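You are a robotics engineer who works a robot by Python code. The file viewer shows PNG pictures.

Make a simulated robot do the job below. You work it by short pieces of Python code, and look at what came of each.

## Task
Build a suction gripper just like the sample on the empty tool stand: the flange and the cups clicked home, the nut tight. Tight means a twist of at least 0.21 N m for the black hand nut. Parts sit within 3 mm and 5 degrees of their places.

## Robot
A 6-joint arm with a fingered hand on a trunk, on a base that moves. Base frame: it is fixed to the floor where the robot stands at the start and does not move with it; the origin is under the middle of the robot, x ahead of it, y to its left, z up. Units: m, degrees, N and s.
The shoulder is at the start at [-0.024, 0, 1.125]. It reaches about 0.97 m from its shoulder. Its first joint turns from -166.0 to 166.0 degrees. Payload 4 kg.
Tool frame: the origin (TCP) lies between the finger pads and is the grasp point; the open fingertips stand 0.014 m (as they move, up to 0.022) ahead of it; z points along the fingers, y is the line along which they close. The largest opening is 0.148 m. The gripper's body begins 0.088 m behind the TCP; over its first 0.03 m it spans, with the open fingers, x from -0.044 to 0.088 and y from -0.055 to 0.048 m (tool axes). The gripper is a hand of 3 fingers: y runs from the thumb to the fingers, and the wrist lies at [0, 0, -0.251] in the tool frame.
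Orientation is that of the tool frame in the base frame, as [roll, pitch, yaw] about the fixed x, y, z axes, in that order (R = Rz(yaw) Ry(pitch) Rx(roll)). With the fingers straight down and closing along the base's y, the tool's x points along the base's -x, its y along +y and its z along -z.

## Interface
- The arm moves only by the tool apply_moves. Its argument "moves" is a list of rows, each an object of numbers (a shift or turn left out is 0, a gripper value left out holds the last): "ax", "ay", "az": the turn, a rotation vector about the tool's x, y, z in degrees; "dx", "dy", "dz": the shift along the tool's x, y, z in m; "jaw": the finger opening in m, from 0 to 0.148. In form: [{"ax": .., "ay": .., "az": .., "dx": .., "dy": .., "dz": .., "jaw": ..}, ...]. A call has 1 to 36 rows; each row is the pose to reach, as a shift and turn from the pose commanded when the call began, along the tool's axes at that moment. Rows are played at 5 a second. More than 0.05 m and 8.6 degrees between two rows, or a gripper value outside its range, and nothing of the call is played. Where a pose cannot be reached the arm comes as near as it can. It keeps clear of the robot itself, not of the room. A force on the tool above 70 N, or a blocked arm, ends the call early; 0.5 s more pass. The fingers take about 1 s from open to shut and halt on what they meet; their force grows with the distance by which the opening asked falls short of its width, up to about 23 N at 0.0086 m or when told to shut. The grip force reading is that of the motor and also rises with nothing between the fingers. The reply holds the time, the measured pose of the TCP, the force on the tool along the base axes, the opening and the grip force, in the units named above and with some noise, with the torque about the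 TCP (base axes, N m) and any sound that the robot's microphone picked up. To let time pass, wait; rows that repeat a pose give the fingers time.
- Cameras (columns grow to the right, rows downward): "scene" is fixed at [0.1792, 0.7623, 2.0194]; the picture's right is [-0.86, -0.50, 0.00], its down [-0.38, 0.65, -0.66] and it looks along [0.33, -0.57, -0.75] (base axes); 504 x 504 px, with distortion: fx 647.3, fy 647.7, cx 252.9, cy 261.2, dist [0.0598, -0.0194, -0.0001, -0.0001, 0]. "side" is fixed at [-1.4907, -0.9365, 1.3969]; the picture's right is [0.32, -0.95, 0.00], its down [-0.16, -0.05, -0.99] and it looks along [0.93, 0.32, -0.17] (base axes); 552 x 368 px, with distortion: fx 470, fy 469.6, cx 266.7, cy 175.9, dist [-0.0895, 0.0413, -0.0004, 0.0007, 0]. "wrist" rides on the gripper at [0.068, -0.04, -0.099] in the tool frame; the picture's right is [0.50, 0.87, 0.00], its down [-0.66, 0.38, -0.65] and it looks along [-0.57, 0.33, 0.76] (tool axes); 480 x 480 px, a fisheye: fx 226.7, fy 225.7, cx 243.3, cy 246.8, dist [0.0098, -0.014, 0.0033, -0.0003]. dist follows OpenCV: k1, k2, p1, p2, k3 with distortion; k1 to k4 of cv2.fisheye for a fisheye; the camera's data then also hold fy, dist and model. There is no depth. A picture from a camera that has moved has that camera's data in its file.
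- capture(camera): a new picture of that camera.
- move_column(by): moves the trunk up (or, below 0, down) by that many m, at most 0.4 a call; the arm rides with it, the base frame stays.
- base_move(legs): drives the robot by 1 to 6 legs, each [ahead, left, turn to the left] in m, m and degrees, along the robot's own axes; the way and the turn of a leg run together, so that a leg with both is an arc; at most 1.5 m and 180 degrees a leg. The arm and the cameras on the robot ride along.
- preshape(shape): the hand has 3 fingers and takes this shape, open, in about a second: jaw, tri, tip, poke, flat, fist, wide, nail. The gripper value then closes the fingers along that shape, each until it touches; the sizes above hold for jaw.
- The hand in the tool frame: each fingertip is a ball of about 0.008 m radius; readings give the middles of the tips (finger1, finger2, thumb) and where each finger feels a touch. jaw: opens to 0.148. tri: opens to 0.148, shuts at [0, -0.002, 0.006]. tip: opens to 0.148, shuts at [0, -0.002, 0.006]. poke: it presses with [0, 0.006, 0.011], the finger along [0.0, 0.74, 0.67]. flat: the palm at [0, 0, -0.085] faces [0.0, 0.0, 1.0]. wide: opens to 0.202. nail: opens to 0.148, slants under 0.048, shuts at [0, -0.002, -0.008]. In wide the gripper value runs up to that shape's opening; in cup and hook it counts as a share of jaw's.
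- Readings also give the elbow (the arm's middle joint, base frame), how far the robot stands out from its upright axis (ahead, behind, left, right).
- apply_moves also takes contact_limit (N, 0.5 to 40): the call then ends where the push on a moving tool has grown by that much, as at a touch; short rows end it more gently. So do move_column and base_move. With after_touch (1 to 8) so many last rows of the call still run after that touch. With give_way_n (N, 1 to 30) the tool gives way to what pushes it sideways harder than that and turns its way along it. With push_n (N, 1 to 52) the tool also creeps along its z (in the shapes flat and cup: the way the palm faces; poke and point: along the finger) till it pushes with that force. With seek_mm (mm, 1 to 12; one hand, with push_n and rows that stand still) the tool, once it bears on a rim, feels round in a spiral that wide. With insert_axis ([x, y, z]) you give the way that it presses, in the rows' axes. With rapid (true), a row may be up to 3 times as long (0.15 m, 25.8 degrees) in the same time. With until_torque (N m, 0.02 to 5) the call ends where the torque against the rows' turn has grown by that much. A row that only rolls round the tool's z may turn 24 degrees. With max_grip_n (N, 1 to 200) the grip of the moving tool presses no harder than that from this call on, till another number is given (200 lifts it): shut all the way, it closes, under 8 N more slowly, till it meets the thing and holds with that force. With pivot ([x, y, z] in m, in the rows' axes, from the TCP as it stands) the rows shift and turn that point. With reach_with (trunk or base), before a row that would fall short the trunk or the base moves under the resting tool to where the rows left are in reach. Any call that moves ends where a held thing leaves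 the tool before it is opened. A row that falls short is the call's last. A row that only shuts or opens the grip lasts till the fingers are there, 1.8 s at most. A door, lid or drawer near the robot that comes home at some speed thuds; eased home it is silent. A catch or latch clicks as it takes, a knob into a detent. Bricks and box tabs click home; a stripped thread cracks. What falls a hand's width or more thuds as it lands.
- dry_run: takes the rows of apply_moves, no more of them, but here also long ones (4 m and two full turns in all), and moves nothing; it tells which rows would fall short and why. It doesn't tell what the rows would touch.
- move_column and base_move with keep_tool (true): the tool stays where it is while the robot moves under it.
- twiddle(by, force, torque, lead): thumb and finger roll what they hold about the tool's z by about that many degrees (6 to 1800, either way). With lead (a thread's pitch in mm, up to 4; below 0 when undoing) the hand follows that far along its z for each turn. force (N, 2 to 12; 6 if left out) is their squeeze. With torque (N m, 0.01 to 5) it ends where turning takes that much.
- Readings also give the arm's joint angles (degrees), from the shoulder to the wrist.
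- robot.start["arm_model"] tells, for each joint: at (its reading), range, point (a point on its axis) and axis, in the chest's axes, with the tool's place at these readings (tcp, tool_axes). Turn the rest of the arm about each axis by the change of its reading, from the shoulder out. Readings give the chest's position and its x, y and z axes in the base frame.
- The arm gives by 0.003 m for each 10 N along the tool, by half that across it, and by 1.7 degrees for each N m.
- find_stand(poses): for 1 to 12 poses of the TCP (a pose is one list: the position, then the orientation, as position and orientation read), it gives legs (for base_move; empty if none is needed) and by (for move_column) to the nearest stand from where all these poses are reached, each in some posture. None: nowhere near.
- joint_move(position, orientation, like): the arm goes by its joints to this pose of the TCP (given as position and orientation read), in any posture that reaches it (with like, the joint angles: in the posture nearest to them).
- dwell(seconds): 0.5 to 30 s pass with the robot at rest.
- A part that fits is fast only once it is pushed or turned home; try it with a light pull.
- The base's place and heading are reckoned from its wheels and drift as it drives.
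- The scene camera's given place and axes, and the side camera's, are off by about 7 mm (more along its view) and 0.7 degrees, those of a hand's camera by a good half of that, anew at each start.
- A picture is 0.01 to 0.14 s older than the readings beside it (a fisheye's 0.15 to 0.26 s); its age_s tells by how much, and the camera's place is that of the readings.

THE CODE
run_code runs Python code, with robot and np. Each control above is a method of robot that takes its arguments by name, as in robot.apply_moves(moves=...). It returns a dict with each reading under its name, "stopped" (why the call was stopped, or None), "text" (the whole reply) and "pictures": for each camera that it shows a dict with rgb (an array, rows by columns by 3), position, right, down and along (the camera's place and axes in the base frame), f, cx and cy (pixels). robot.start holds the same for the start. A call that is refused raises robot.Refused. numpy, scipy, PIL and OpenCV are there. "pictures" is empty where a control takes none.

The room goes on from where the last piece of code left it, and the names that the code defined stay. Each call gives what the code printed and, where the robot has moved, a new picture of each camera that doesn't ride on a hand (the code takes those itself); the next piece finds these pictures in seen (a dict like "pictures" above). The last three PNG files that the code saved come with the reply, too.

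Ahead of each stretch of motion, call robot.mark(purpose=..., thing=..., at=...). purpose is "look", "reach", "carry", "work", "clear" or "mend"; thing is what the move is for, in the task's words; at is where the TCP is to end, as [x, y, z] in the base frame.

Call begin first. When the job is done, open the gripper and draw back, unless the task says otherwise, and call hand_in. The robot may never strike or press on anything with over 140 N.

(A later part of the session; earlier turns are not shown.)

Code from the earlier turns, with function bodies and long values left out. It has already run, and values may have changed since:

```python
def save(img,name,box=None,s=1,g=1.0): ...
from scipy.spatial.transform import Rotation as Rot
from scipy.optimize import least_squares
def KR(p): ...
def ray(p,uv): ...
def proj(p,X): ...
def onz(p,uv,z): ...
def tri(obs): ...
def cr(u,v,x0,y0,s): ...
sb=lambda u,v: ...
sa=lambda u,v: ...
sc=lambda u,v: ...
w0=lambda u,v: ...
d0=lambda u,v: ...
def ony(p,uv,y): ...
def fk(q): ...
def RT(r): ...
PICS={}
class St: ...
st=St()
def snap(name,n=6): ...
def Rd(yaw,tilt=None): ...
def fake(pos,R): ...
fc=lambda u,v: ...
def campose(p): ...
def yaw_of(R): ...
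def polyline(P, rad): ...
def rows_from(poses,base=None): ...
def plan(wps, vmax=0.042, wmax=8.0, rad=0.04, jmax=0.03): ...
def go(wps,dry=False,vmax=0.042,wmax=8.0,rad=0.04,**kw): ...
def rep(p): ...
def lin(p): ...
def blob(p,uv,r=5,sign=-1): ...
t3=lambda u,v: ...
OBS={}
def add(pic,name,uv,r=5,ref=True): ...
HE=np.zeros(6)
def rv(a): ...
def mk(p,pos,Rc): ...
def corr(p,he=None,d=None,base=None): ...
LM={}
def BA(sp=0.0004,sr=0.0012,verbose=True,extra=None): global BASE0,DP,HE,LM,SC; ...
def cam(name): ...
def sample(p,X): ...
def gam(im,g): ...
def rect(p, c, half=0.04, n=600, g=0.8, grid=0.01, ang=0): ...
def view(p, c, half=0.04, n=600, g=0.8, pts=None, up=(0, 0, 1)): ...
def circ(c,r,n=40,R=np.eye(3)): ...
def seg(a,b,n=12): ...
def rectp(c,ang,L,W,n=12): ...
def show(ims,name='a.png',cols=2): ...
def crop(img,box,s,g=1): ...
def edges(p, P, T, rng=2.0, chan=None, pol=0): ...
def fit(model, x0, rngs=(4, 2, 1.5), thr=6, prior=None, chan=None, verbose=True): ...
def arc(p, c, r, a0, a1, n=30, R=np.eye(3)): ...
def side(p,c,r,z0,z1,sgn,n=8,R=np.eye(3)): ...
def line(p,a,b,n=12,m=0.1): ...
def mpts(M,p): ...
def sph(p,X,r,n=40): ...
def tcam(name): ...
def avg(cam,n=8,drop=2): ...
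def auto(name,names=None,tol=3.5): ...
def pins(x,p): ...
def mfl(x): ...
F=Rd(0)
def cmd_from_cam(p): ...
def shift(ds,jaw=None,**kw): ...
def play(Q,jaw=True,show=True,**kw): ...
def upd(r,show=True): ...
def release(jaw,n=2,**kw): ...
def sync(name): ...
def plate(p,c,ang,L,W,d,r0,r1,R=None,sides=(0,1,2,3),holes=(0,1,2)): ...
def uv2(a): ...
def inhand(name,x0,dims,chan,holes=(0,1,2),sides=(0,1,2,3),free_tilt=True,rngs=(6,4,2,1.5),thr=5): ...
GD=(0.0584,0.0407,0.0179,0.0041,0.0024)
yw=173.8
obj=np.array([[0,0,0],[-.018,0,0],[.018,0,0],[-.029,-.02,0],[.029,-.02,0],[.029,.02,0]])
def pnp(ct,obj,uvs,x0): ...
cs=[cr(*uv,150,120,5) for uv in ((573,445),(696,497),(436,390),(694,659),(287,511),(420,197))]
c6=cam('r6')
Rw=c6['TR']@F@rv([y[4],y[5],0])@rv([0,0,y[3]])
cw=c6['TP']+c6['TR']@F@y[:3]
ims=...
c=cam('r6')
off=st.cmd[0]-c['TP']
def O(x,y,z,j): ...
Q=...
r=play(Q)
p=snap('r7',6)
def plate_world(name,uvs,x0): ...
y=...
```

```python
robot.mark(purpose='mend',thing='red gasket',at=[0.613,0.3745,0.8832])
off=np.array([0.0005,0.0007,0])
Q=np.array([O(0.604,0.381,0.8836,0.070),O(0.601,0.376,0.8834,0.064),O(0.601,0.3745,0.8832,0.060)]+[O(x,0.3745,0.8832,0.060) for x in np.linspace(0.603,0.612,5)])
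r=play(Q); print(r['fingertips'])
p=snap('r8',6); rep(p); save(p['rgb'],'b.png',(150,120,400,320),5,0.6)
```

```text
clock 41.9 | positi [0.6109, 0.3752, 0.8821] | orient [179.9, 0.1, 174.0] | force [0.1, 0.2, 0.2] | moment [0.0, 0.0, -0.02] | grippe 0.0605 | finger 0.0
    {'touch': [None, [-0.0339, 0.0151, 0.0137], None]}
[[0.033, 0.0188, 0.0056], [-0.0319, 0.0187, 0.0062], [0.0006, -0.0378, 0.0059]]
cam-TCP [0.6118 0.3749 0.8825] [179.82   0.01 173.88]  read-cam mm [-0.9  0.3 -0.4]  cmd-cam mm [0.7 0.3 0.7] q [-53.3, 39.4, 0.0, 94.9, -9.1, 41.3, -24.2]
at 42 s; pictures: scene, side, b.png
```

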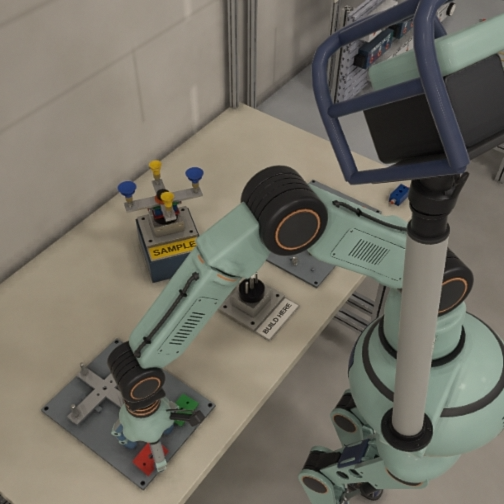

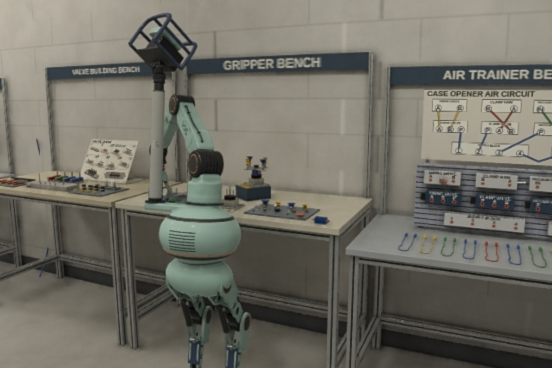

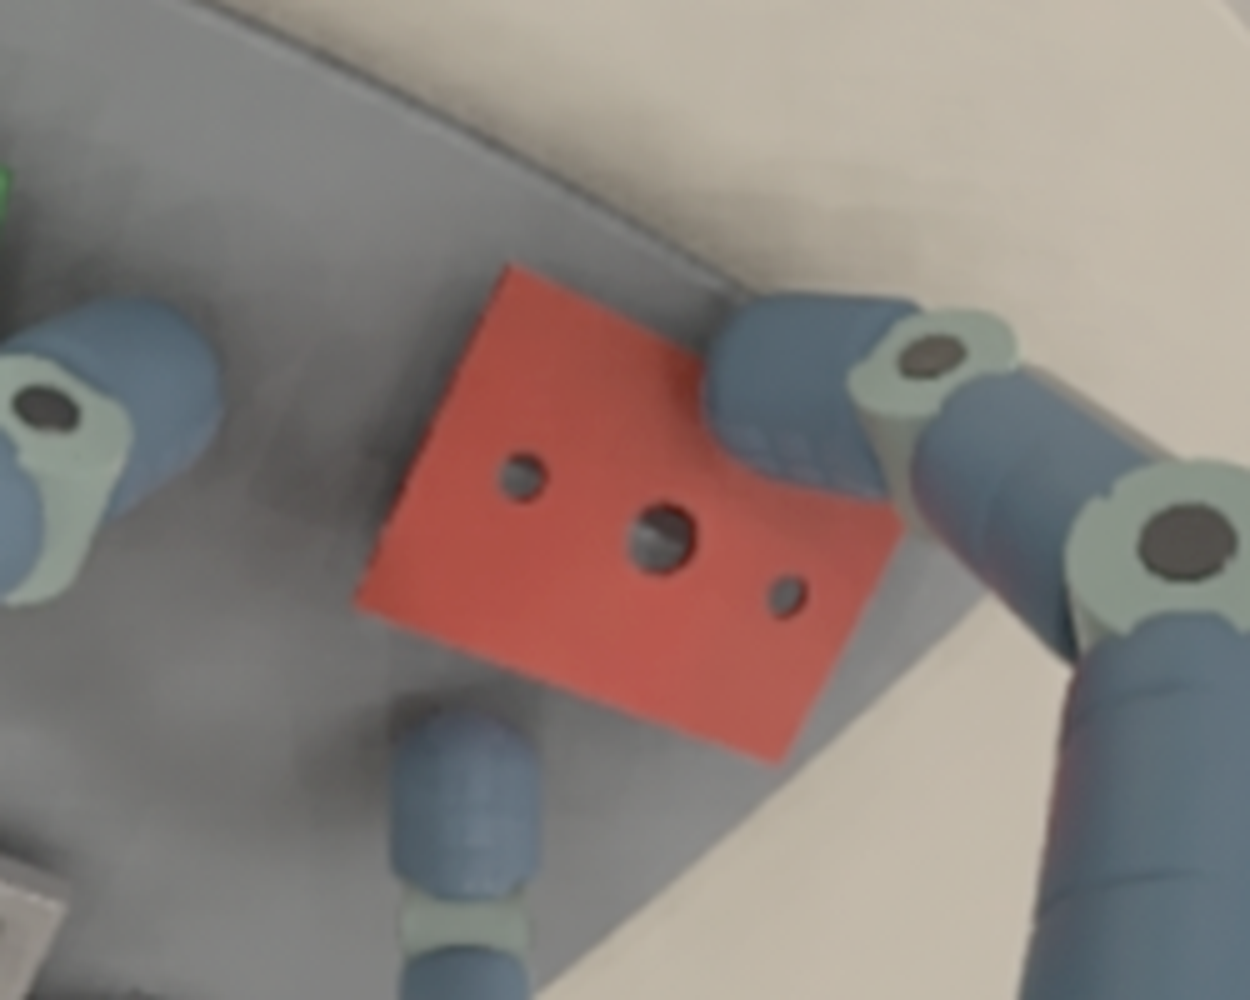

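```python
y=plate_world('r8',[cr(*uv,150,120,5) for uv in ((662,539),(786,597),(523,477),(780,768),(354,600),(511,262))],[0.008,-0.02,-0.004,np.pi/2,0,0.4])
c=cam('r8'); print([c['TP']+c['TR']@t for t in PICS['r8']['tips']])
```

```text
pnp [ 12.0128 -18.3974  -4.1382] [92.7651 -2.3167 23.6329] 0.42811139873683146
TP [0.6118 0.3749 0.8825] centre [0.6018 0.3945 0.8785] normal [-0.4031  0.0008  0.9152] long [-0.0543 -0.9983 -0.023 ]
[0.5851 0.4246 0.8711]
[0.6217 0.4223 0.8872]
[0.582  0.3667 0.8697]
[0.6185 0.3644 0.8858]
[array([0.581 , 0.3972, 0.877 ]), array([0.6455, 0.3901, 0.8764]), array([0.6072, 0.3374, 0.8765])]
at 42 s; pictures: none, as the robot has not moved
```

```python
robot.mark(purpose='mend',thing='red gasket',at=[0.610,0.385,0.897])
Q=np.array([O(0.614,0.3745,0.8832,0.060),O(0.616,0.3745,0.8833,0.060),O(0.617,0.3745,0.8836,0.060),O(0.617,0.3745,0.886,0.060),O(0.6165,0.3745,0.889,0.060),O(0.616,0.3745,0.892,0.060),O(0.615,0.375,0.895,0.062),O(0.612,0.379,0.897,0.068),O(0.609,0.385,0.897,0.072)])
r=play(Q); print(r['fingertips'])
p=snap('r9',6); rep(p); save(p['rgb'],'b.png',(150,120,400,320),5,0.6)
```

```text
clock 44.0 | positi [0.6085, 0.3851, 0.8961] | orient [179.9, 0.1, 174.0] | force [0.5, 0.0, 0.8] | moment [-0.01, -0.02, 0.0] | grippe 0.0714 | finger 0.1
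[[0.0381, 0.0223, 0.0053], [-0.0382, 0.0222, 0.0069], [0.0003, -0.0443, 0.0058]]
cam-TCP [0.6082 0.385  0.8945] [179.89   0.05 173.89]  read-cam mm [0.3 0.1 1.6]  cmd-cam mm [1.3 0.7 2.5] q [-54.3, 38.8, 0.0, 93.3, -9.0, 43.5, -23.5]
at 44 s; pictures: scene, side, b.png
```

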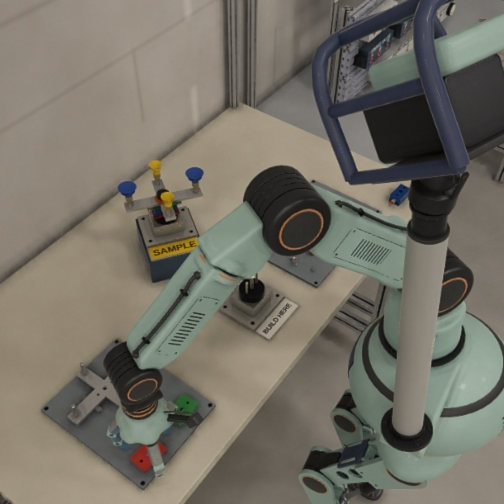

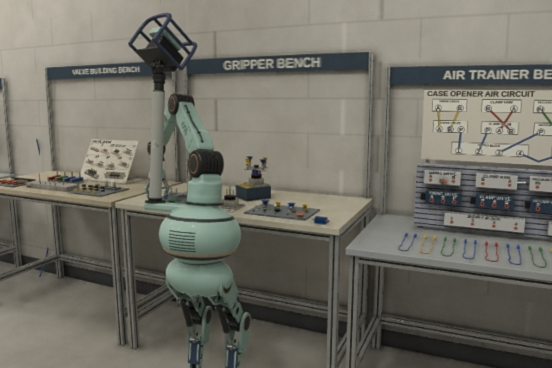

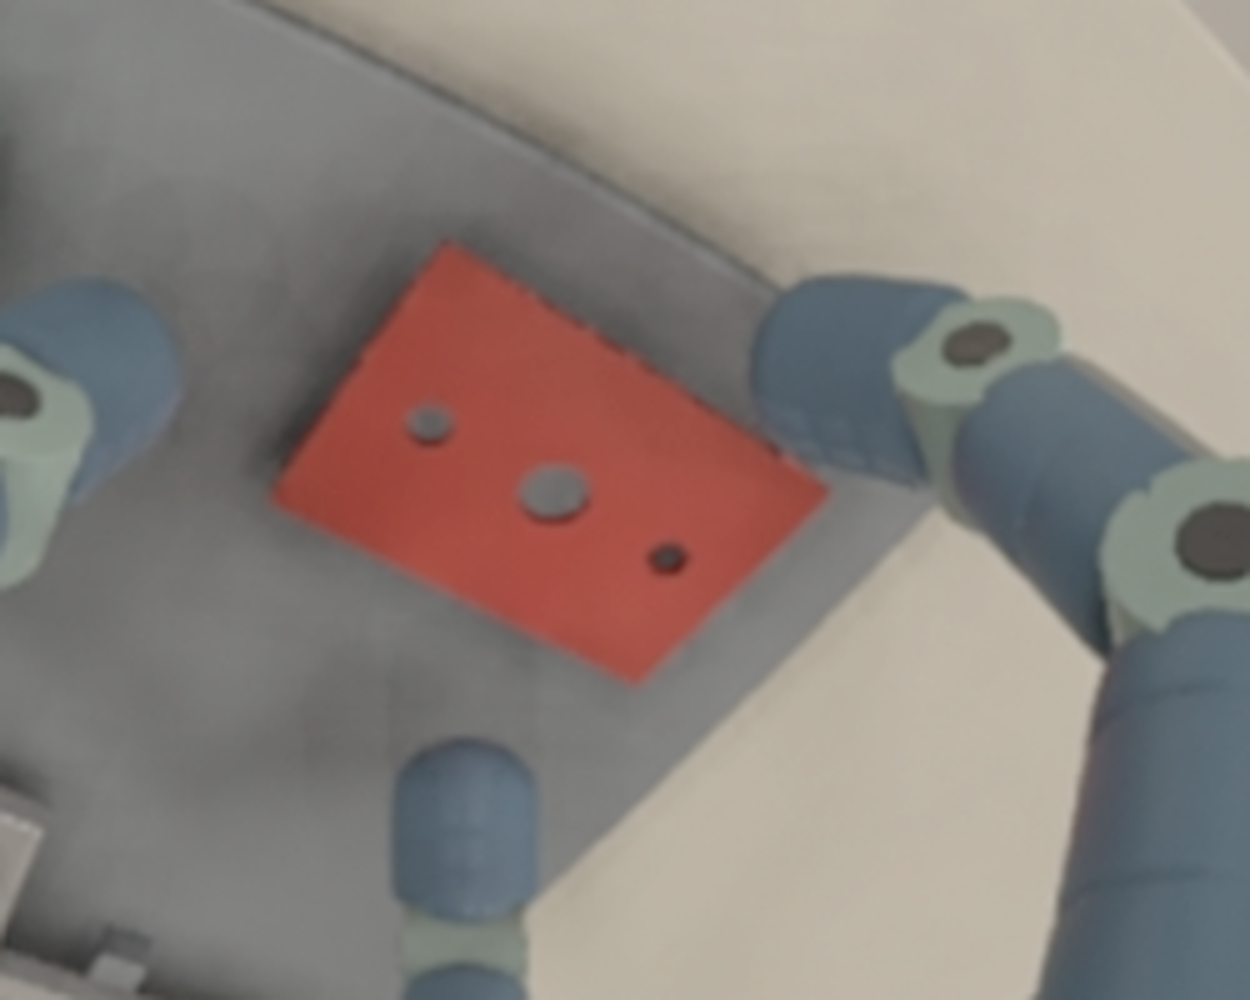

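```python
y=plate_world('r9',[cr(*uv,150,120,5) for uv in ((554,493),(667,558),(430,424),(638,686),(271,496),(448,240))],[0.0,-0.008,-0.017,np.pi/2,0,0.0])
x,im=inhand('r9',y,GD,[1,-1,0],free_tilt=False)
def toworld(name,x):
    c=cam(name); return c['TP']+c['TR']@F@x[:3], yaw_of(c['TR'])+np.degrees(x[3])
cw,a=toworld('r9',x); a%=180; print(cw,a)
g=cw-0.0045*uv2(a)+off; yw=a+90; print(g,yw)
robot.mark(purpose='reach',thing='red gasket',at=[g[0],g[1],0.882])
Q=np.array([[g[0],g[1],z,yw,j] for z,j in ((0.895,0.068),(0.889,0.064),(0.8845,0.061),(0.8825,0.059),(0.8818,0.056),(0.8818,0.053),(0.8818,0.051),(0.8818,0.049),(0.8818,0.047),(0.8818,0.0455),(0.8818,0.0455))])
r=play(Q,max_grip_n=4); print(r['fingertips'])
p=snap('r10',6); rep(p)
x,im=inhand('r10',[0,-0.0045,-0.004,np.pi/2],GD,[1,-1,0]); show([im,rect(tcam('r10'),x[:3],0.045)])
```

```text
pnp [  4.0964 -10.0363 -17.2362] [86.2776 -0.3692  0.2479] 0.4570513529268112
TP [0.6082 0.385  0.8945] centre [0.6052 0.3955 0.8773] normal [-0.006  -0.0078  1.    ] long [-0.1707 -0.9853 -0.0087]
[0.5904 0.4275 0.8775]
[0.6298 0.4206 0.8777]
[0.5805 0.3703 0.877 ]
[0.6199 0.3635 0.8772]
fit n 138 med|r| 0.11 inl 0.96 [ 0.004  -0.0099 -0.0171  1.5137  0.     -0.    ]
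in hand mm [  3.9883  -9.8775 -17.1255] ang 86.73 tilt [ 0. -0.]
[0.6053 0.3953 0.8774] 80.61845757288177
[0.605  0.3916 0.8774] 170.61845757288177
clock 46.8 | positi [0.6054, 0.391, 0.8826] | orient [179.8, 0.0, 170.9] | force [0.6, 0.3, 1.9] | moment [-0.01, -0.02, -0.04] | grippe 0.051 | finger 4.3
    {'mean force': [0.07, -0.02, 2.04], 'touch': [[0.0212, 0.0153, 0.0064], [-0.021, 0.0152, 0.0073], [0.0014, -0.0307, 0.0088]]}
[[0.0262, 0.015, 0.0046], [-0.0266, 0.0152, 0.0048], [-0.0004, -0.0332, 0.0044]]
cam-TCP [0.603  0.3908 0.8813] [179.78   0.11 170.89]  read-cam mm [2.4 0.2 1.3]  cmd-cam mm [2.  0.8 0.5] q [-54.9, 40.7, 0.0, 92.6, -9.3, 42.5, -19.6]
fit n 130 med|r| 0.1 inl 0.93 [-0.0005 -0.0022 -0.0025  1.6393  0.0008  0.0298]
in hand mm [-0.5298 -2.171  -2.4513] ang 93.92 tilt [0.05 1.71]
at 47 s; pictures: scene, side, a.png
```

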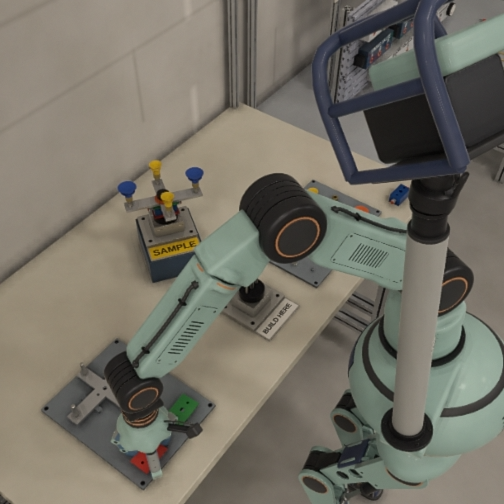

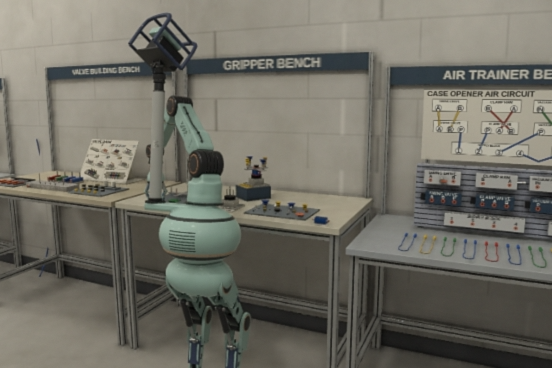

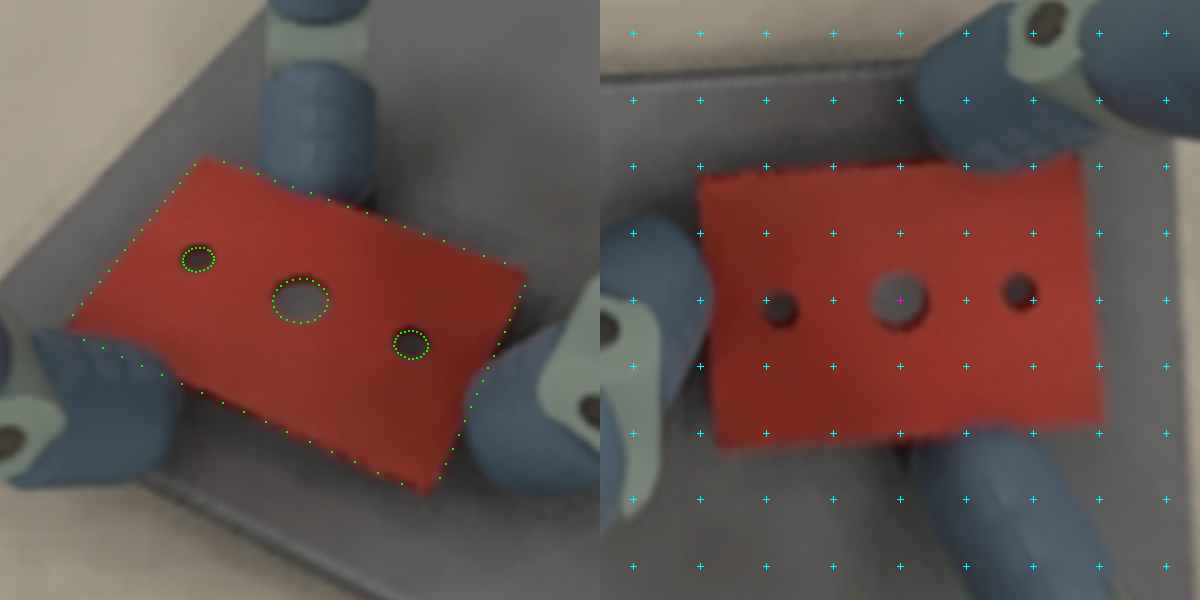

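```python
robot.mark(purpose='carry',thing='red gasket',at=[0.626,-0.02,0.935])
Q=np.array([[g[0],g[1],z,yw,0.0455] for z in (0.884,0.888,0.894,0.900,0.904)])
r=play(Q); print(r['fingertips'])
p=snap('r11',6); rep(p)
x,im=inhand('r11',x,GD,[1,-1,0]); show([im,rect(tcam('r11'),x[:3],0.045)])
```

```text
clock 48.1 | positi [0.6048, 0.3908, 0.904] | orient [179.7, 0.0, 171.0] | force [-0.6, 0.7, -0.5] | moment [0.0, 0.03, -0.01] | grippe 0.0507 | finger 3.9
    {'touch': [[0.0201, 0.0153, 0.0055], [-0.0202, 0.0146, 0.0057], [0.0, -0.0263, 0.0042]]}
[[0.0262, 0.015, 0.0046], [-0.0266, 0.0152, 0.0048], [-0.0004, -0.0332, 0.0044]]
cam-TCP [0.6041 0.391  0.9036] [179.67   0.07 170.81]  read-cam mm [ 0.7 -0.2  0.4]  cmd-cam mm [0.9 0.6 0.4] q [-55.1, 38.4, 0.0, 92.7, -8.9, 44.6, -19.9]
fit n 130 med|r| 0.11 inl 0.89 [-0.0007 -0.0023 -0.0028  1.6382  0.0033  0.0291]
in hand mm [-0.6683 -2.2781 -2.8214] ang 93.86 tilt [0.19 1.67]
at 48 s; pictures: scene, side, a.png
```

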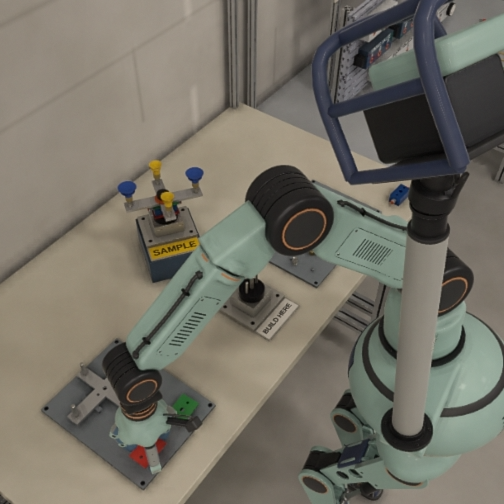

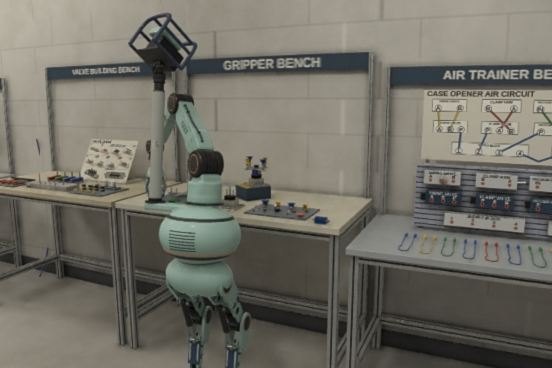

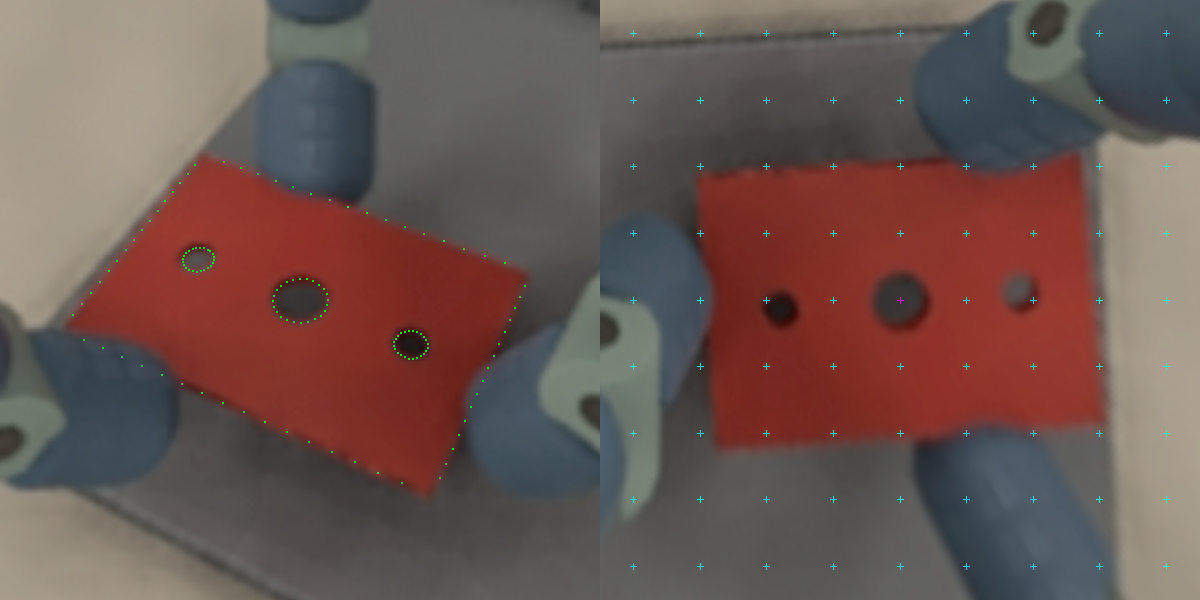

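```python
Bc=np.mean([LM[n] for n in('Ba','Bb','Bc','Bd')],0); ANG=np.degrees(np.arctan2(*((LM['Bb']+LM['Bc']-LM['Ba']-LM['Bd'])[[1,0]]))); print(Bc,ANG)
yw=ANG+180-np.degrees(x[3]); t=Bc-Rd(yw)@F@x[:3]+off
wp=[([g[0],g[1]-0.02,1.0],yw,0.0455),([t[0],t[1]+0.02,1.005],yw,0.0455),([t[0],t[1],0.988],yw,0.0455)]
go(wp,rad=0.06,vmax=0.035); print(st.r['fingertips'])
p=snap('r12',8); rep(p); auto('r12',tol=6); BA(verbose=False); print(DP['r12'])
x,im=inhand('r12',x,GD,[1,-1,0]); save(p['rgb'],'a.png',s=3,g=0.7)
```

```text
[ 0.6257 -0.0188  0.8708] 83.87636313303622
clock 51.7 | positi [0.6253, -0.0216, 0.9869] | orient [179.7, 0.0, 169.9] | force [0.6, -0.3, -0.1] | moment [0.01, 0.07, 0.02] | grippe 0.0493 | finger 4.5
    {'touch': [[0.02, 0.0156, 0.0049], [-0.02, 0.0154, 0.007], [-0.0002, -0.0263, 0.0052]]}
[[0.0262, 0.015, 0.0046], [-0.0258, 0.0152, 0.0061], [-0.0004, -0.0332, 0.0044]]
cam-TCP [ 0.6253 -0.021   0.9875] [179.64  -0.08 169.87]  read-cam mm [-0.  -0.6 -0.6]  cmd-cam mm [-0.2  0.8  0.5] q [-6.5, 2.4, 0.0, 132.1, -0.9, 37.8, -73.0]
landmarks r12 [('Ba', [-4.2, -0.6]), ('Bb', [-4.5, -1.3]), ('Bd', [-3.5, -0.8]), ('Sa', [-2.7, -1.3]), ('T1', [-2.6, -0.7]), ('T4', [-3.8, 0.5])]
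cost 53.0 n 239 147 HE mm [-1.5282  2.2355  1.7078] deg [-0.0896 -0.3788  0.0283] 
 sd [0.6435 0.5665 4.0193] [0.0798 0.1091 0.0731] base [ 0.0007  0.0056 -0.0065]
[-0.0004  0.0035  0.0006  0.0007  0.      0.0002]
fit n 130 med|r| 0.26 inl 0.72 [-0.0008 -0.0031 -0.005   1.6319  0.0092  0.0397]
in hand mm [-0.7759 -3.0926 -5.0002] ang 93.5 tilt [0.53 2.27]
at 52 s; pictures: scene, side, a.png
```

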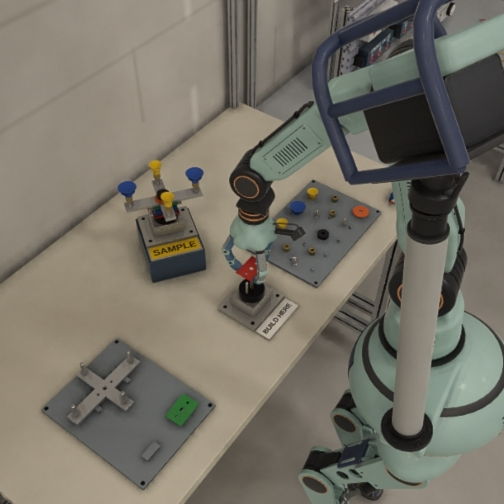

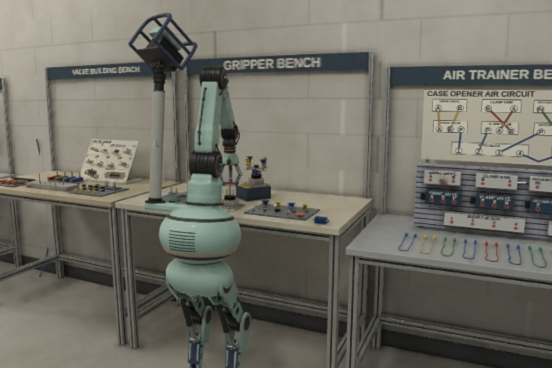

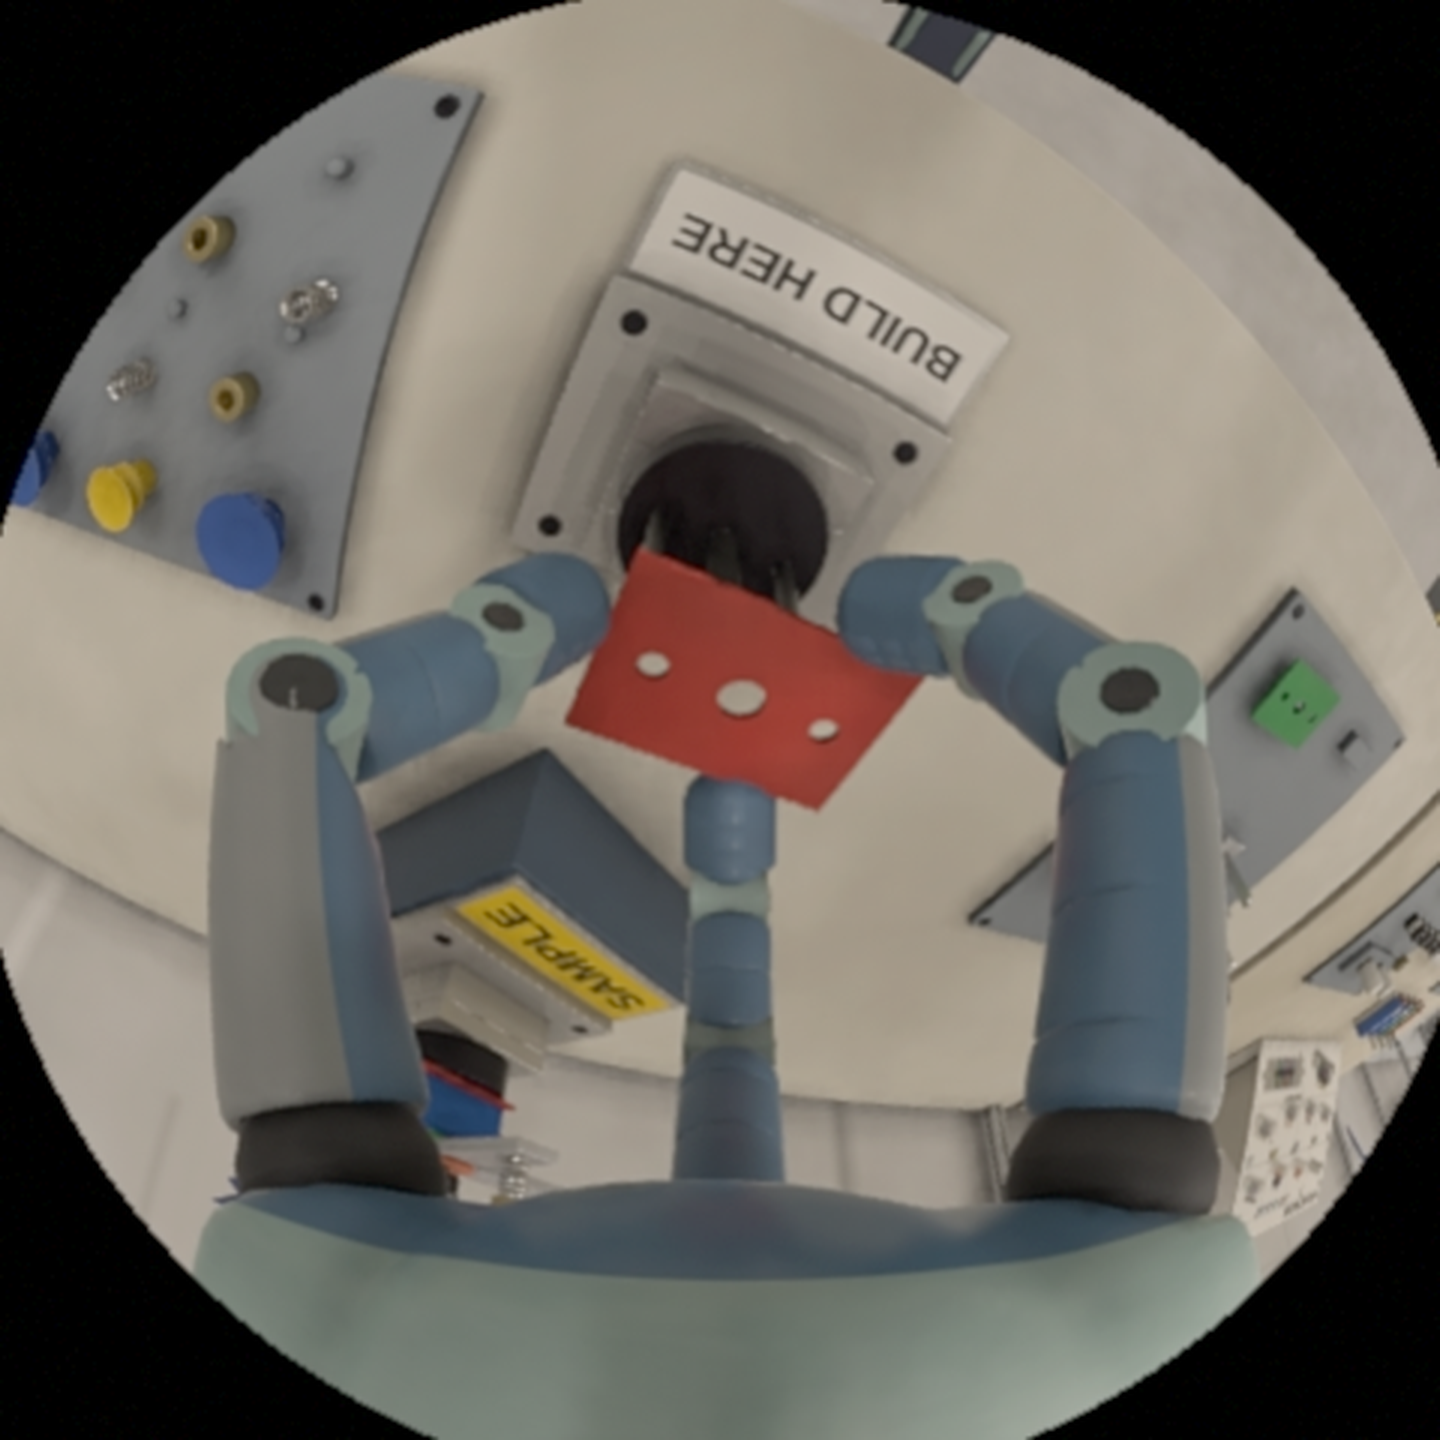

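```python
add('r12','Sb',t3(581,1029),3); add('r12','Ua',t3(1298,610),3); add('r12','Ud',t3(985,922),2.5)
_BA=BA
def BA(verbose=False,**kw):
    hz=lambda he,L: np.array([(np.mean([L[n][2] for n in ('Ua','Ub','T3','T4')])-0.8685)/0.0002])
    return _BA(sp=0.0012,sr=0.002,verbose=verbose,extra=hz)
BA(True)
```

```text
cost 21.5 n 246 147 HE mm [-1.6607  2.2848  0.7308] deg [-0.1454 -0.408  -0.0122] 
 sd [1.0765 1.001  0.694 ] [0.0995 0.1324 0.118 ] base [ 0.0004  0.0049 -0.0059]
r1 {'Ua': [-0.02, -0.01]} [-0.15 -0.42  0.24 -0.01  0.   -0.  ]
r12 {'Ba': [-0.06, 0.01], 'Bb': [0.11, -0.06], 'Bd': [-0.03, 0.04], 'Sa': [0.0, 0.05], 'T1': [0.21, 0.01], 'T4': [-0.02, -0.04], 'Sb': [0.03, 0.03], 'Ua': [0.18, 0.03], 'Ud': [-0.31, -0.07]} [-0.53  3.6   1.14  0.07  0.07  0.01]
r6 {'Ub': [0.02, -0.02]} [-0.99  0.38 -0.11  0.    0.    0.01]
r7 {'Ub': [-0.04, 0.02]} [ 1.36 -0.74 -0.   -0.   -0.   -0.01]
w0 {'T4': [-0.03, -0.01], 'Ba': [0.07, 0.03], 'Bd': [0.02, -0.04], 'Bb': [-0.06, 0.01]} [ 0.    0.01 -0.12 -0.    0.01 -0.  ]
w1 {'T3': [0.04, 0.03], 'T4': [0.01, 0.05], 'Ba': [0.01, -0.02], 'Bd': [0.08, -0.05], 'Bb': [0.03, -0.12], 'Sa': [-0.01, -0.01], 'Sb': [-0.05, 0.08], 'sl1': [-0.03, 0.04], 'sl3': [-0.08, 0.04], 'sl4': [-0.05, 0.03], 'wash': [0.03, -0.11]} [-0.29 -0.42 -0.03 -0.02 -0.01  0.  ]
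w2 {'T1': [-0.08, 0.0], 'Ba': [0.03, -0.05], 'Bd': [-0.08, -0.05], 'Bb': [-0.13, 0.07], 'Bc': [-0.0, -0.02], 'Sa': [0.0, 0.0], 'Sd': [-0.01, -0.01], 'Sb': [0.04, -0.11], 'Ua': [-0.38, -0.15], 'Ud': [0.64, 0.67], 'sl3': [0.05, -0.05], 'sl4': [0.04, -0.03]} [-1.33 -1.34 -0.42 -0.   -0.13  0.03]
w3 {'T3': [-0.0, -0.01], 'sl1': [-0.02, -0.03], 'wash': [0.04, 0.05]} [ 0.91  0.39 -0.15  0.   -0.01 -0.03]
w4b {'T2': [-0.04, 0.0]} [-0.37 -1.01 -0.62 -0.01  0.01 -0.  ]
w6 {'Bd': [-0.02, -0.06], 'T1': [-0.1, -0.04], 'Ba': [0.02, 0.11], 'Sd': [0.01, 0.06], 'Sa': [0.08, -0.1]} [ 0.26  0.35 -0.55 -0.02  0.02 -0.02]
w7 {'Ba': [0.01, -0.03], 'Bd': [-0.0, 0.09], 'T1': [0.0, -0.04]} [ 0.04  0.68  0.46  0.01  0.   -0.01]
w8 {'Ba': [-0.04, 0.01], 'Bd': [0.04, 0.01], 'T1': [-0.04, -0.01]} [ 1.2  -0.13  0.2  -0.01 -0.01  0.01]
S0 {'T1': [-0.05, 0.21], 'T2': [-0.09, 0.12], 'T3': [0.05, -0.16], 'T4': [-0.03, 0.02], 'Bc': [-0.02, 0.0], 'Bb': [-0.08, -0.06], 'Ba': [0.14, -0.01], 'Sc': [0.0, -0.0], 'Sd': [0.06, -0.04], 'Sb': [-0.01, -0.07], 'Sa': [-0.04, -0.08], 'Ua': [-0.09, 0.09], 'Ud': [0.17, -0.06], 'Uc': [-0.0, -0.0], 'Ub': [0.01, 0.03]} 
Ba [ 0.5827 -0.0626  0.871 ] [1.  0.9 0.5]
Bb [0.5929 0.0328 0.871 ] [1.  1.  0.5]
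Bc [0.6684 0.0248 0.871 ] [1.1 1.1 0.5]
Bd [ 0.6583 -0.0707  0.871 ] [1.  1.  0.5]
Sa [ 0.822  -0.0779  0.9415] [1.3 1.2 0.7]
Sb [ 0.8853 -0.0057  0.9414] [1.4 1.3 0.7]
Sc [ 0.9422 -0.0556  0.9414] [1.6 1.6 0.7]
Sd [ 0.8795 -0.1279  0.9414] [1.4 1.3 0.7]
T1 [ 0.7181 -0.1627  0.8685] [1.1 1.  0.2]
T2 [ 0.6872 -0.4543  0.8685] [1.3 1.3 0.2]
T3 [ 0.4942 -0.4341  0.8685] [1.  1.  0.2]
T4 [ 0.525  -0.1417  0.8685] [0.9 0.9 0.2]
Ua [0.5665 0.2471 0.8685] [1.2 1.2 0.2]
Ub [0.5871 0.4399 0.8685] [1.5 1.4 0.2]
Uc [0.8404 0.4128 0.8685] [1.8 1.7 0.2]
Ud [0.8197 0.2191 0.8685] [1.5 1.4 0.2]
sl1 [ 0.6068 -0.416   0.8805] [1.2 1.  0.9]
sl3 [ 0.5745 -0.22    0.8793] [1.  0.9 1. ]
sl4 [ 0.633  -0.1995  0.8785] [1. 1. 1.]
wash [ 0.5287 -0.4033  0.8781] [1.  1.  0.8]
at 52 s; pictures: none, as the robot has not moved
```

```python
def stand():
    global Bc,ANG
    Bc=np.mean([LM[n] for n in('Ba','Bb','Bc','Bd')],0); ANG=np.degrees(np.arctan2(*((LM['Bb']+LM['Bc']-LM['Ba']-LM['Bd'])[[1,0]]))); return Bc,ANG
print(stand())
c8,c12=cam('w8'),cam('r12')
def mfl(x):
    cx,cy,zt,r=x; c=np.array([cx,cy])
    return [arc(c8,[*c,zt],r,85,150,15),arc(c8,[*c,zt],r,225,275,15),arc(c12,[*c,zt],r,60,115,15),arc(c12,[*c,zt],r,245,300,15),arc(c12,[*c,zt],r,-50,50,15)]
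xf=fit(mfl,[Bc[0],Bc[1],0.918,0.029],chan=[1,1,1],thr=8); print((xf[:3]-Bc)*1e3)
u=uv2(ANG); c=np.r_[Bc[:2],0]
pts=np.vstack([seg(c+[0,0,0.917],c+[0,0,0.977],13)]+[seg(c+k*0.018*u+[0,0,0.917],c+k*0.018*u+[0,0,0.957],9) for k in (1,-1)])
show([view(c8,c+[0,0,0.938],0.045,800,0.6,np.vstack([mpts(mfl(xf),c8),pts])),view(c12,c+[0,0,0.938],0.045,800,0.6,np.vstack([mpts(mfl(xf),c12),pts]))])
```

```text
(array([ 0.6256, -0.0189,  0.871 ]), np.float64(83.91113462647886))
fit n 74 med|r| 0.18 inl 0.93 [ 0.6254 -0.0189  0.9184  0.0287]
[-0.164  -0.0261 47.4525]
at 52 s; pictures: a.png
```

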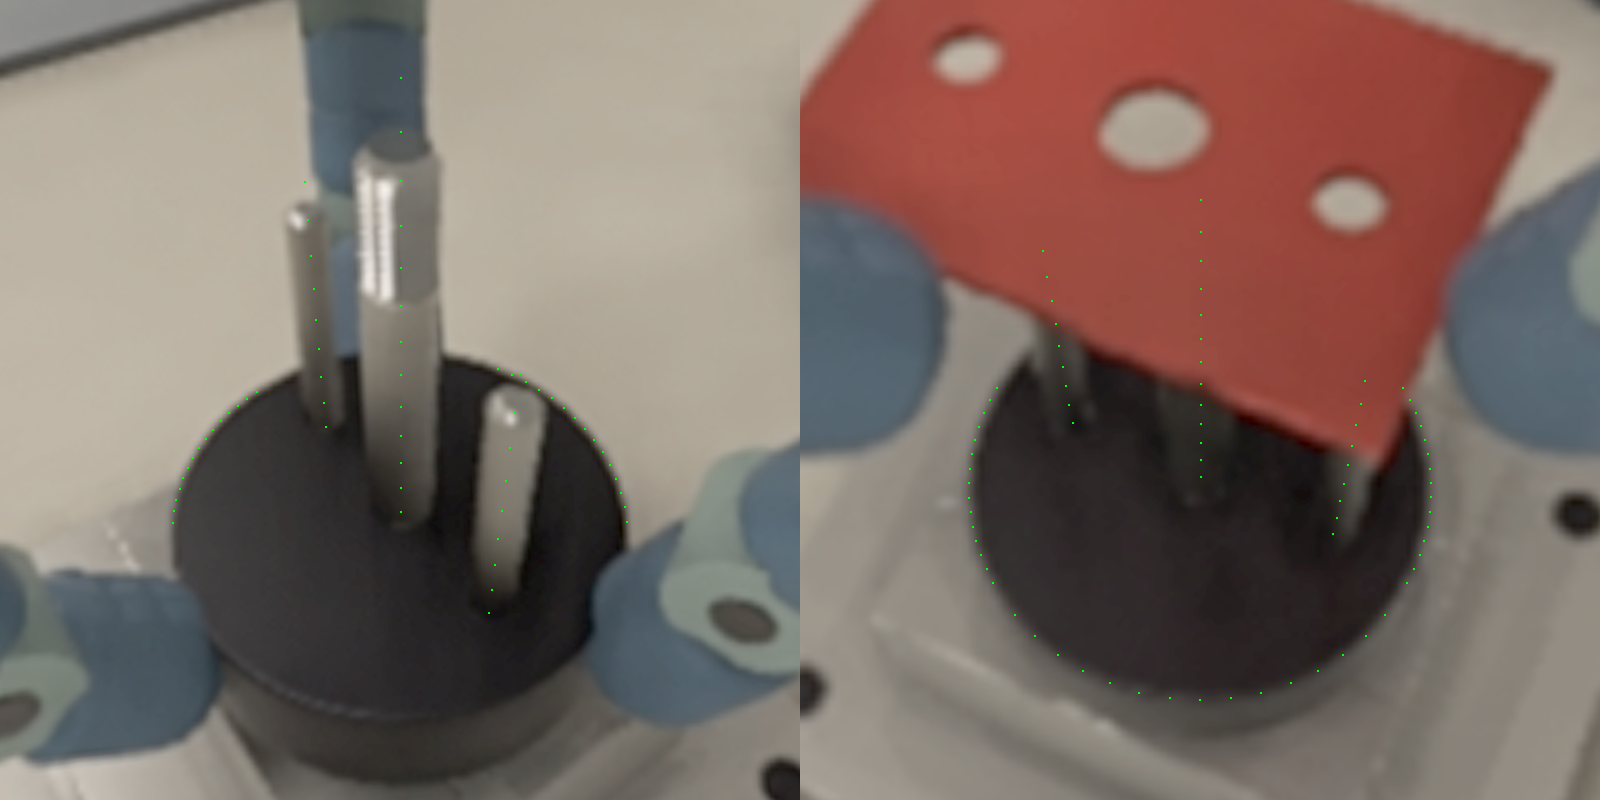

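```python
def mp(x):
    cx,cy,ph,d,rp,rs=x; c=np.array([cx,cy]); u=np.array([np.cos(ph),np.sin(ph)])*d; M=[]
    M+=[side(c8,c,rs,0.926,0.938,s) for s in (1,-1)]+[side(c8,c,rs,0.955,0.966,s) for s in (1,-1)]
    M+=[side(c8,c-u,rp,0.926,0.947,s) for s in (1,-1)]+[side(c8,c+u,rp,0.930,0.948,s) for s in (1,-1)]
    return M
xp=fit(mp,[Bc[0],Bc[1],np.radians(ANG),0.018,0.0024,0.004],rngs=(2.5,1.5),chan=[1,1,1],thr=8,prior=lambda y:np.r_[(y[:2]-xf[:2])/0.0002,(y[3]-0.018)/0.0003]); print((xp[:2]-Bc[:2])*1e3,np.degrees(xp[2]),xp[3:]*1e3)
def sil(p,c,R,L,W,d,r0,r1,t,sides=(0,1,2,3),holes=(0,1,2)):
    # silhouette of a slab: c = centre of top face
    c=np.array(c,float); u,v,n=R.T; q=[c+u*L/2+v*W/2,c-u*L/2+v*W/2,c-u*L/2-v*W/2,c+u*L/2-v*W/2]; M=[]
    for i in sides:
        a,b=q[i],q[(i+1)%4]; m=(a+b)/2; near=(p['position']-m)@(m-c)>0
        M.append(line(p,a-n*t*near,b-n*t*near,20,0.06))
    for k,(o,r) in enumerate(((0,r0),(d,r1),(-d,r1))):
        if k in holes: M+=[arc(p,c+o*u,r,-70,70,14,R),arc(p,c+o*u-n*t,r,110,250,14,R)]
    return M
ct=tcam('r12'); Rx=lambda x:rv([x[4],x[5],0])@rv([0,0,x[3]])
mod=lambda y:sil(ct,y[:3],Rx(y),y[6],y[7],0.018,y[8],y[9],0.002)
y=fit(mod,[*x,0.058,0.040,0.0046,0.0029],rngs=(3,2,1.5),chan=[0,1,1],thr=25); print(y[:3]*1e3,np.degrees(y[3:6]),y[6:]*1e3)
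mod2=lambda y:sil(ct,y[:3],Rx(y),0.058+y[6],0.040+y[6],y[7],y[8],y[9],0.002)
y2=fit(mod2,[*x,0.0,0.018,0.0046,0.0029],rngs=(3,2,1.5),chan=[0,1,1],thr=25); print(y2[:3]*1e3,np.degrees(y2[3:6]),y2[6:]*1e3)
show([view(c8,c+[0,0,0.945],0.033,800,0.6,mpts(mp(xp),c8)),view(ct,y[:3],0.04,800,0.7,mpts(mod(y),ct))])
for yy in (y,y2):
    cw,a=toworld('r12',yy); print('plate',cw,a%180,'need',(Bc-cw)[:2]*1e3,ANG-a%180, 'normal',cam('r12')['TR']@F@Rx(yy)[:,2])
```

```text
fit n 62 med|r| 0.25 inl 0.76 [ 0.6256 -0.0191  1.4572  0.0182  0.0026  0.0038]
[-0.0397 -0.1973] 83.48942879553641 [18.1768  2.5655  3.8423]
fit n 139 med|r| 0.1 inl 0.99 [-0.0005 -0.0029 -0.0026  1.638   0.0102  0.0181  0.0575  0.04    0.0046  0.003 ]
[-0.4613 -2.8661 -2.5888] [93.8497  0.5873  1.0348] [57.5438 39.983   4.6173  2.9575]
fit n 139 med|r| 0.1 inl 0.99 [-0.0026 -0.0042 -0.0059  1.6389  0.0091  0.016   0.0014  0.0186  0.0048  0.003 ]
[-2.6437 -4.1822 -5.9077] [93.9004  0.5191  0.9161] [ 1.4142 18.5744  4.7515  3.0357]
plate [ 0.6258 -0.0147  0.986 ] 83.73530021047873 need [-0.1669 -4.2276] 0.1758344160001286 normal [-0.0144  0.0056  0.9999]
plate [ 0.6281 -0.0137  0.9827] 83.78604062709172 need [-2.5412 -5.1655] 0.12509399938713273 normal [-0.0126  0.004   0.9999]
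at 52 s; pictures: a.png
```

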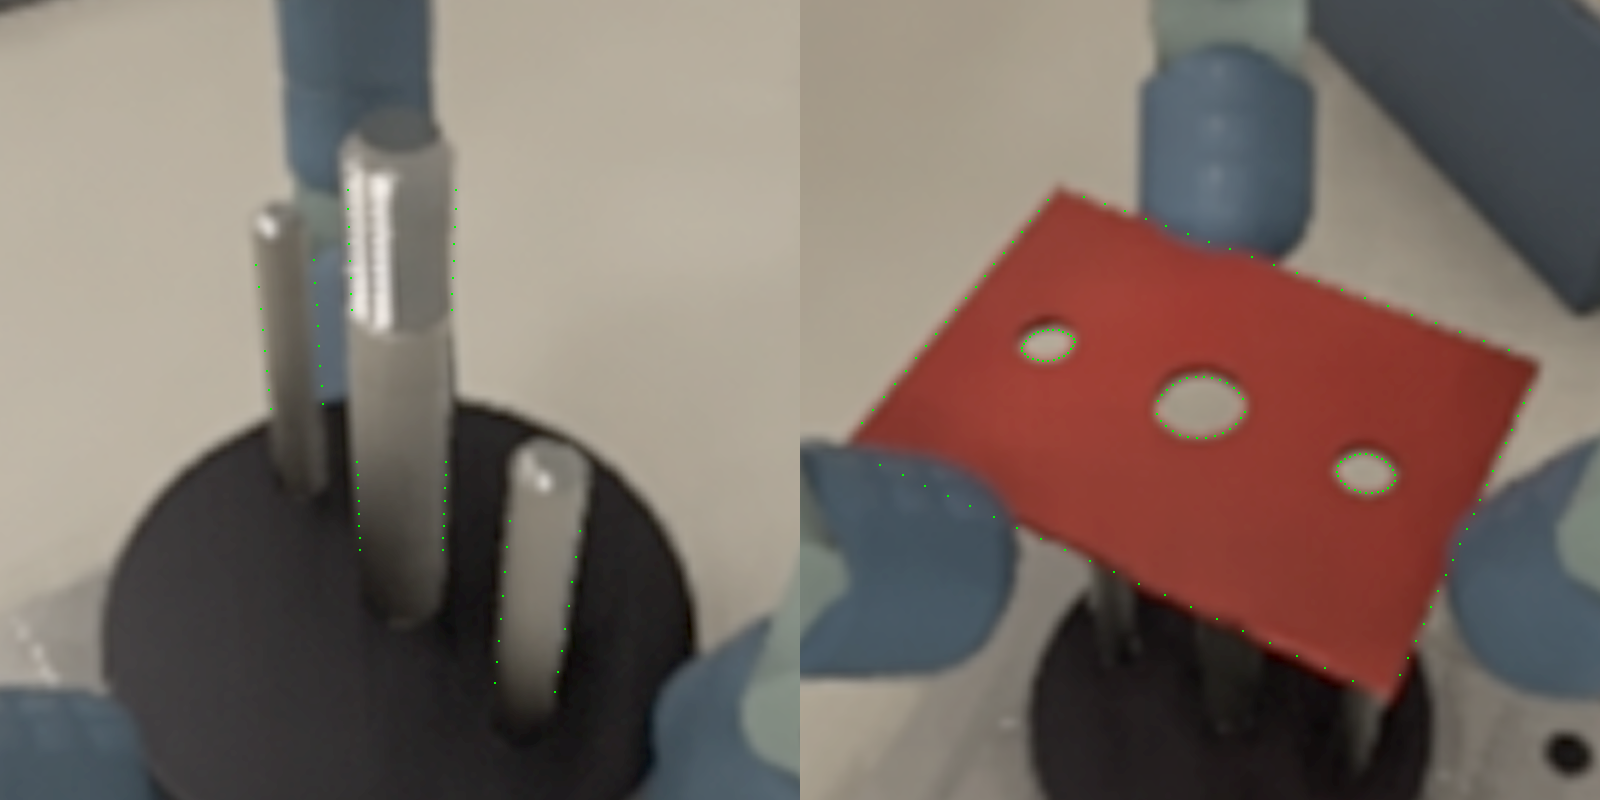

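```python
def solve_dp(name,prior=None,sp=0.003,sr=0.003):
    ob=[(LM[n],uv) for (a,n),uv in OBS.items() if a==name]
    if not ob: print('no landmarks'); return
    X=np.array([o[0] for o in ob]); U=np.array([o[1] for o in ob]); d0=np.zeros(6) if prior is None else prior
    f=lambda d:np.r_[(proj(corr(PICS[name],HE,d),X)-U).ravel()/0.15,(d[:3]-d0[:3])/sp,d[3:]/sr]
    s=least_squares(f,DP.get(name,d0),x_scale=1e-3,loss='soft_l1',f_scale=2); DP[name]=s.x
    sd=np.sqrt(np.diag(np.linalg.inv(s.jac.T@s.jac)))
    return s,sd
def loc(name,prior=None):
    import io,contextlib
    if prior is not None: DP[name]=np.r_[prior[:3],0,0,0]
    with contextlib.redirect_stdout(io.StringIO()):
        auto(name,tol=7); o=solve_dp(name,prior)
        for k in [k for k in OBS if k[0]==name]: del OBS[k]
        auto(name,tol=2); o=solve_dp(name,prior)
    if o is None: print('no landmarks in',name); return cam(name)
    s,sd=o; c=cam(name); n=[k[1] for k in OBS if k[0]==name]
    print('loc',name,n,'maxres %.2f'%(np.abs(s.fun[:-6]).max()*.15),'DP',(DP[name][:3]*1e3).round(1),'sd',(sd[:3]*1e3).round(2),'TP',c['TP'],'rpy',Rot.from_matrix(c['TR']).as_euler('xyz',degrees=True).round(2))
    return c
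def gasket(name,x0,chan=[0,1,1],thr=25):
    ct=tcam(name); mod=lambda y:sil(ct,y[:3],Rx(y),0.05755,0.040,0.018,0.0046,0.00296,0.002)
    y=fit(mod,x0[:6],rngs=(3,2,1.5),chan=chan,thr=thr,verbose=True); cw,a=toworld(name,y)
    print('in hand',(y[:3]*1e3).round(2),np.degrees(y[3:6]).round(2),'world',cw,'need mm',((Bc-cw)[:2]*1e3).round(2),'deg %.2f'%(PIN-a%180))
    return y,cw,a,view(ct,y[:3],0.045,700,0.7,mpts(mod(y),ct))
PIN=83.75
def step(d,dyaw=0,n=3,jaw=None,**kw):
    p0=st.cmd[0]; y0=st.yaw; j=st.jaw if jaw is None else jaw
    f=np.linspace(0,1,n+1)[1:]
    return play(np.array([[*(p0+np.array(d)*k),y0+dyaw*k,j] for k in f]),**kw)
step([-0.0002,-0.0042,-0.010],0,3)
p=snap('r13',8); loc('r13',DP['r12']); y,cw,a,im=gasket('r13',y); show([im],cols=1)
```

```text
clock 52.6 | positi [0.6251, -0.0265, 0.9758] | orient [179.8, 0.0, 169.9] | force [0.3, -0.7, 0.3] | moment [-0.02, 0.0, 0.01] | grippe 0.0498 | finger 3.7
    {'touch': [[0.0197, 0.0164, 0.0052], [-0.02, 0.0154, 0.0046], [0.0002, -0.0261, 0.0057]]}
loc r13 ['Ba', 'Bb', 'Bd', 'Sa', 'T1', 'T4'] maxres 0.35 DP [-0.2  0.2  0.1] sd [0.18 0.22 0.2 ] TP [ 0.6249 -0.0242  0.9764] rpy [179.77   0.08 169.94]
fit n 126 med|r| 0.1 inl 1.0 [-0.     -0.0027 -0.0023  1.6454  0.0076  0.0284]
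in hand [-0.03 -2.69 -2.3 ] [94.27  0.43  1.63] world [ 0.6255 -0.0216  0.9741] need mm [0.14 2.65] deg -0.46
at 53 s; pictures: scene, side, a.png
```

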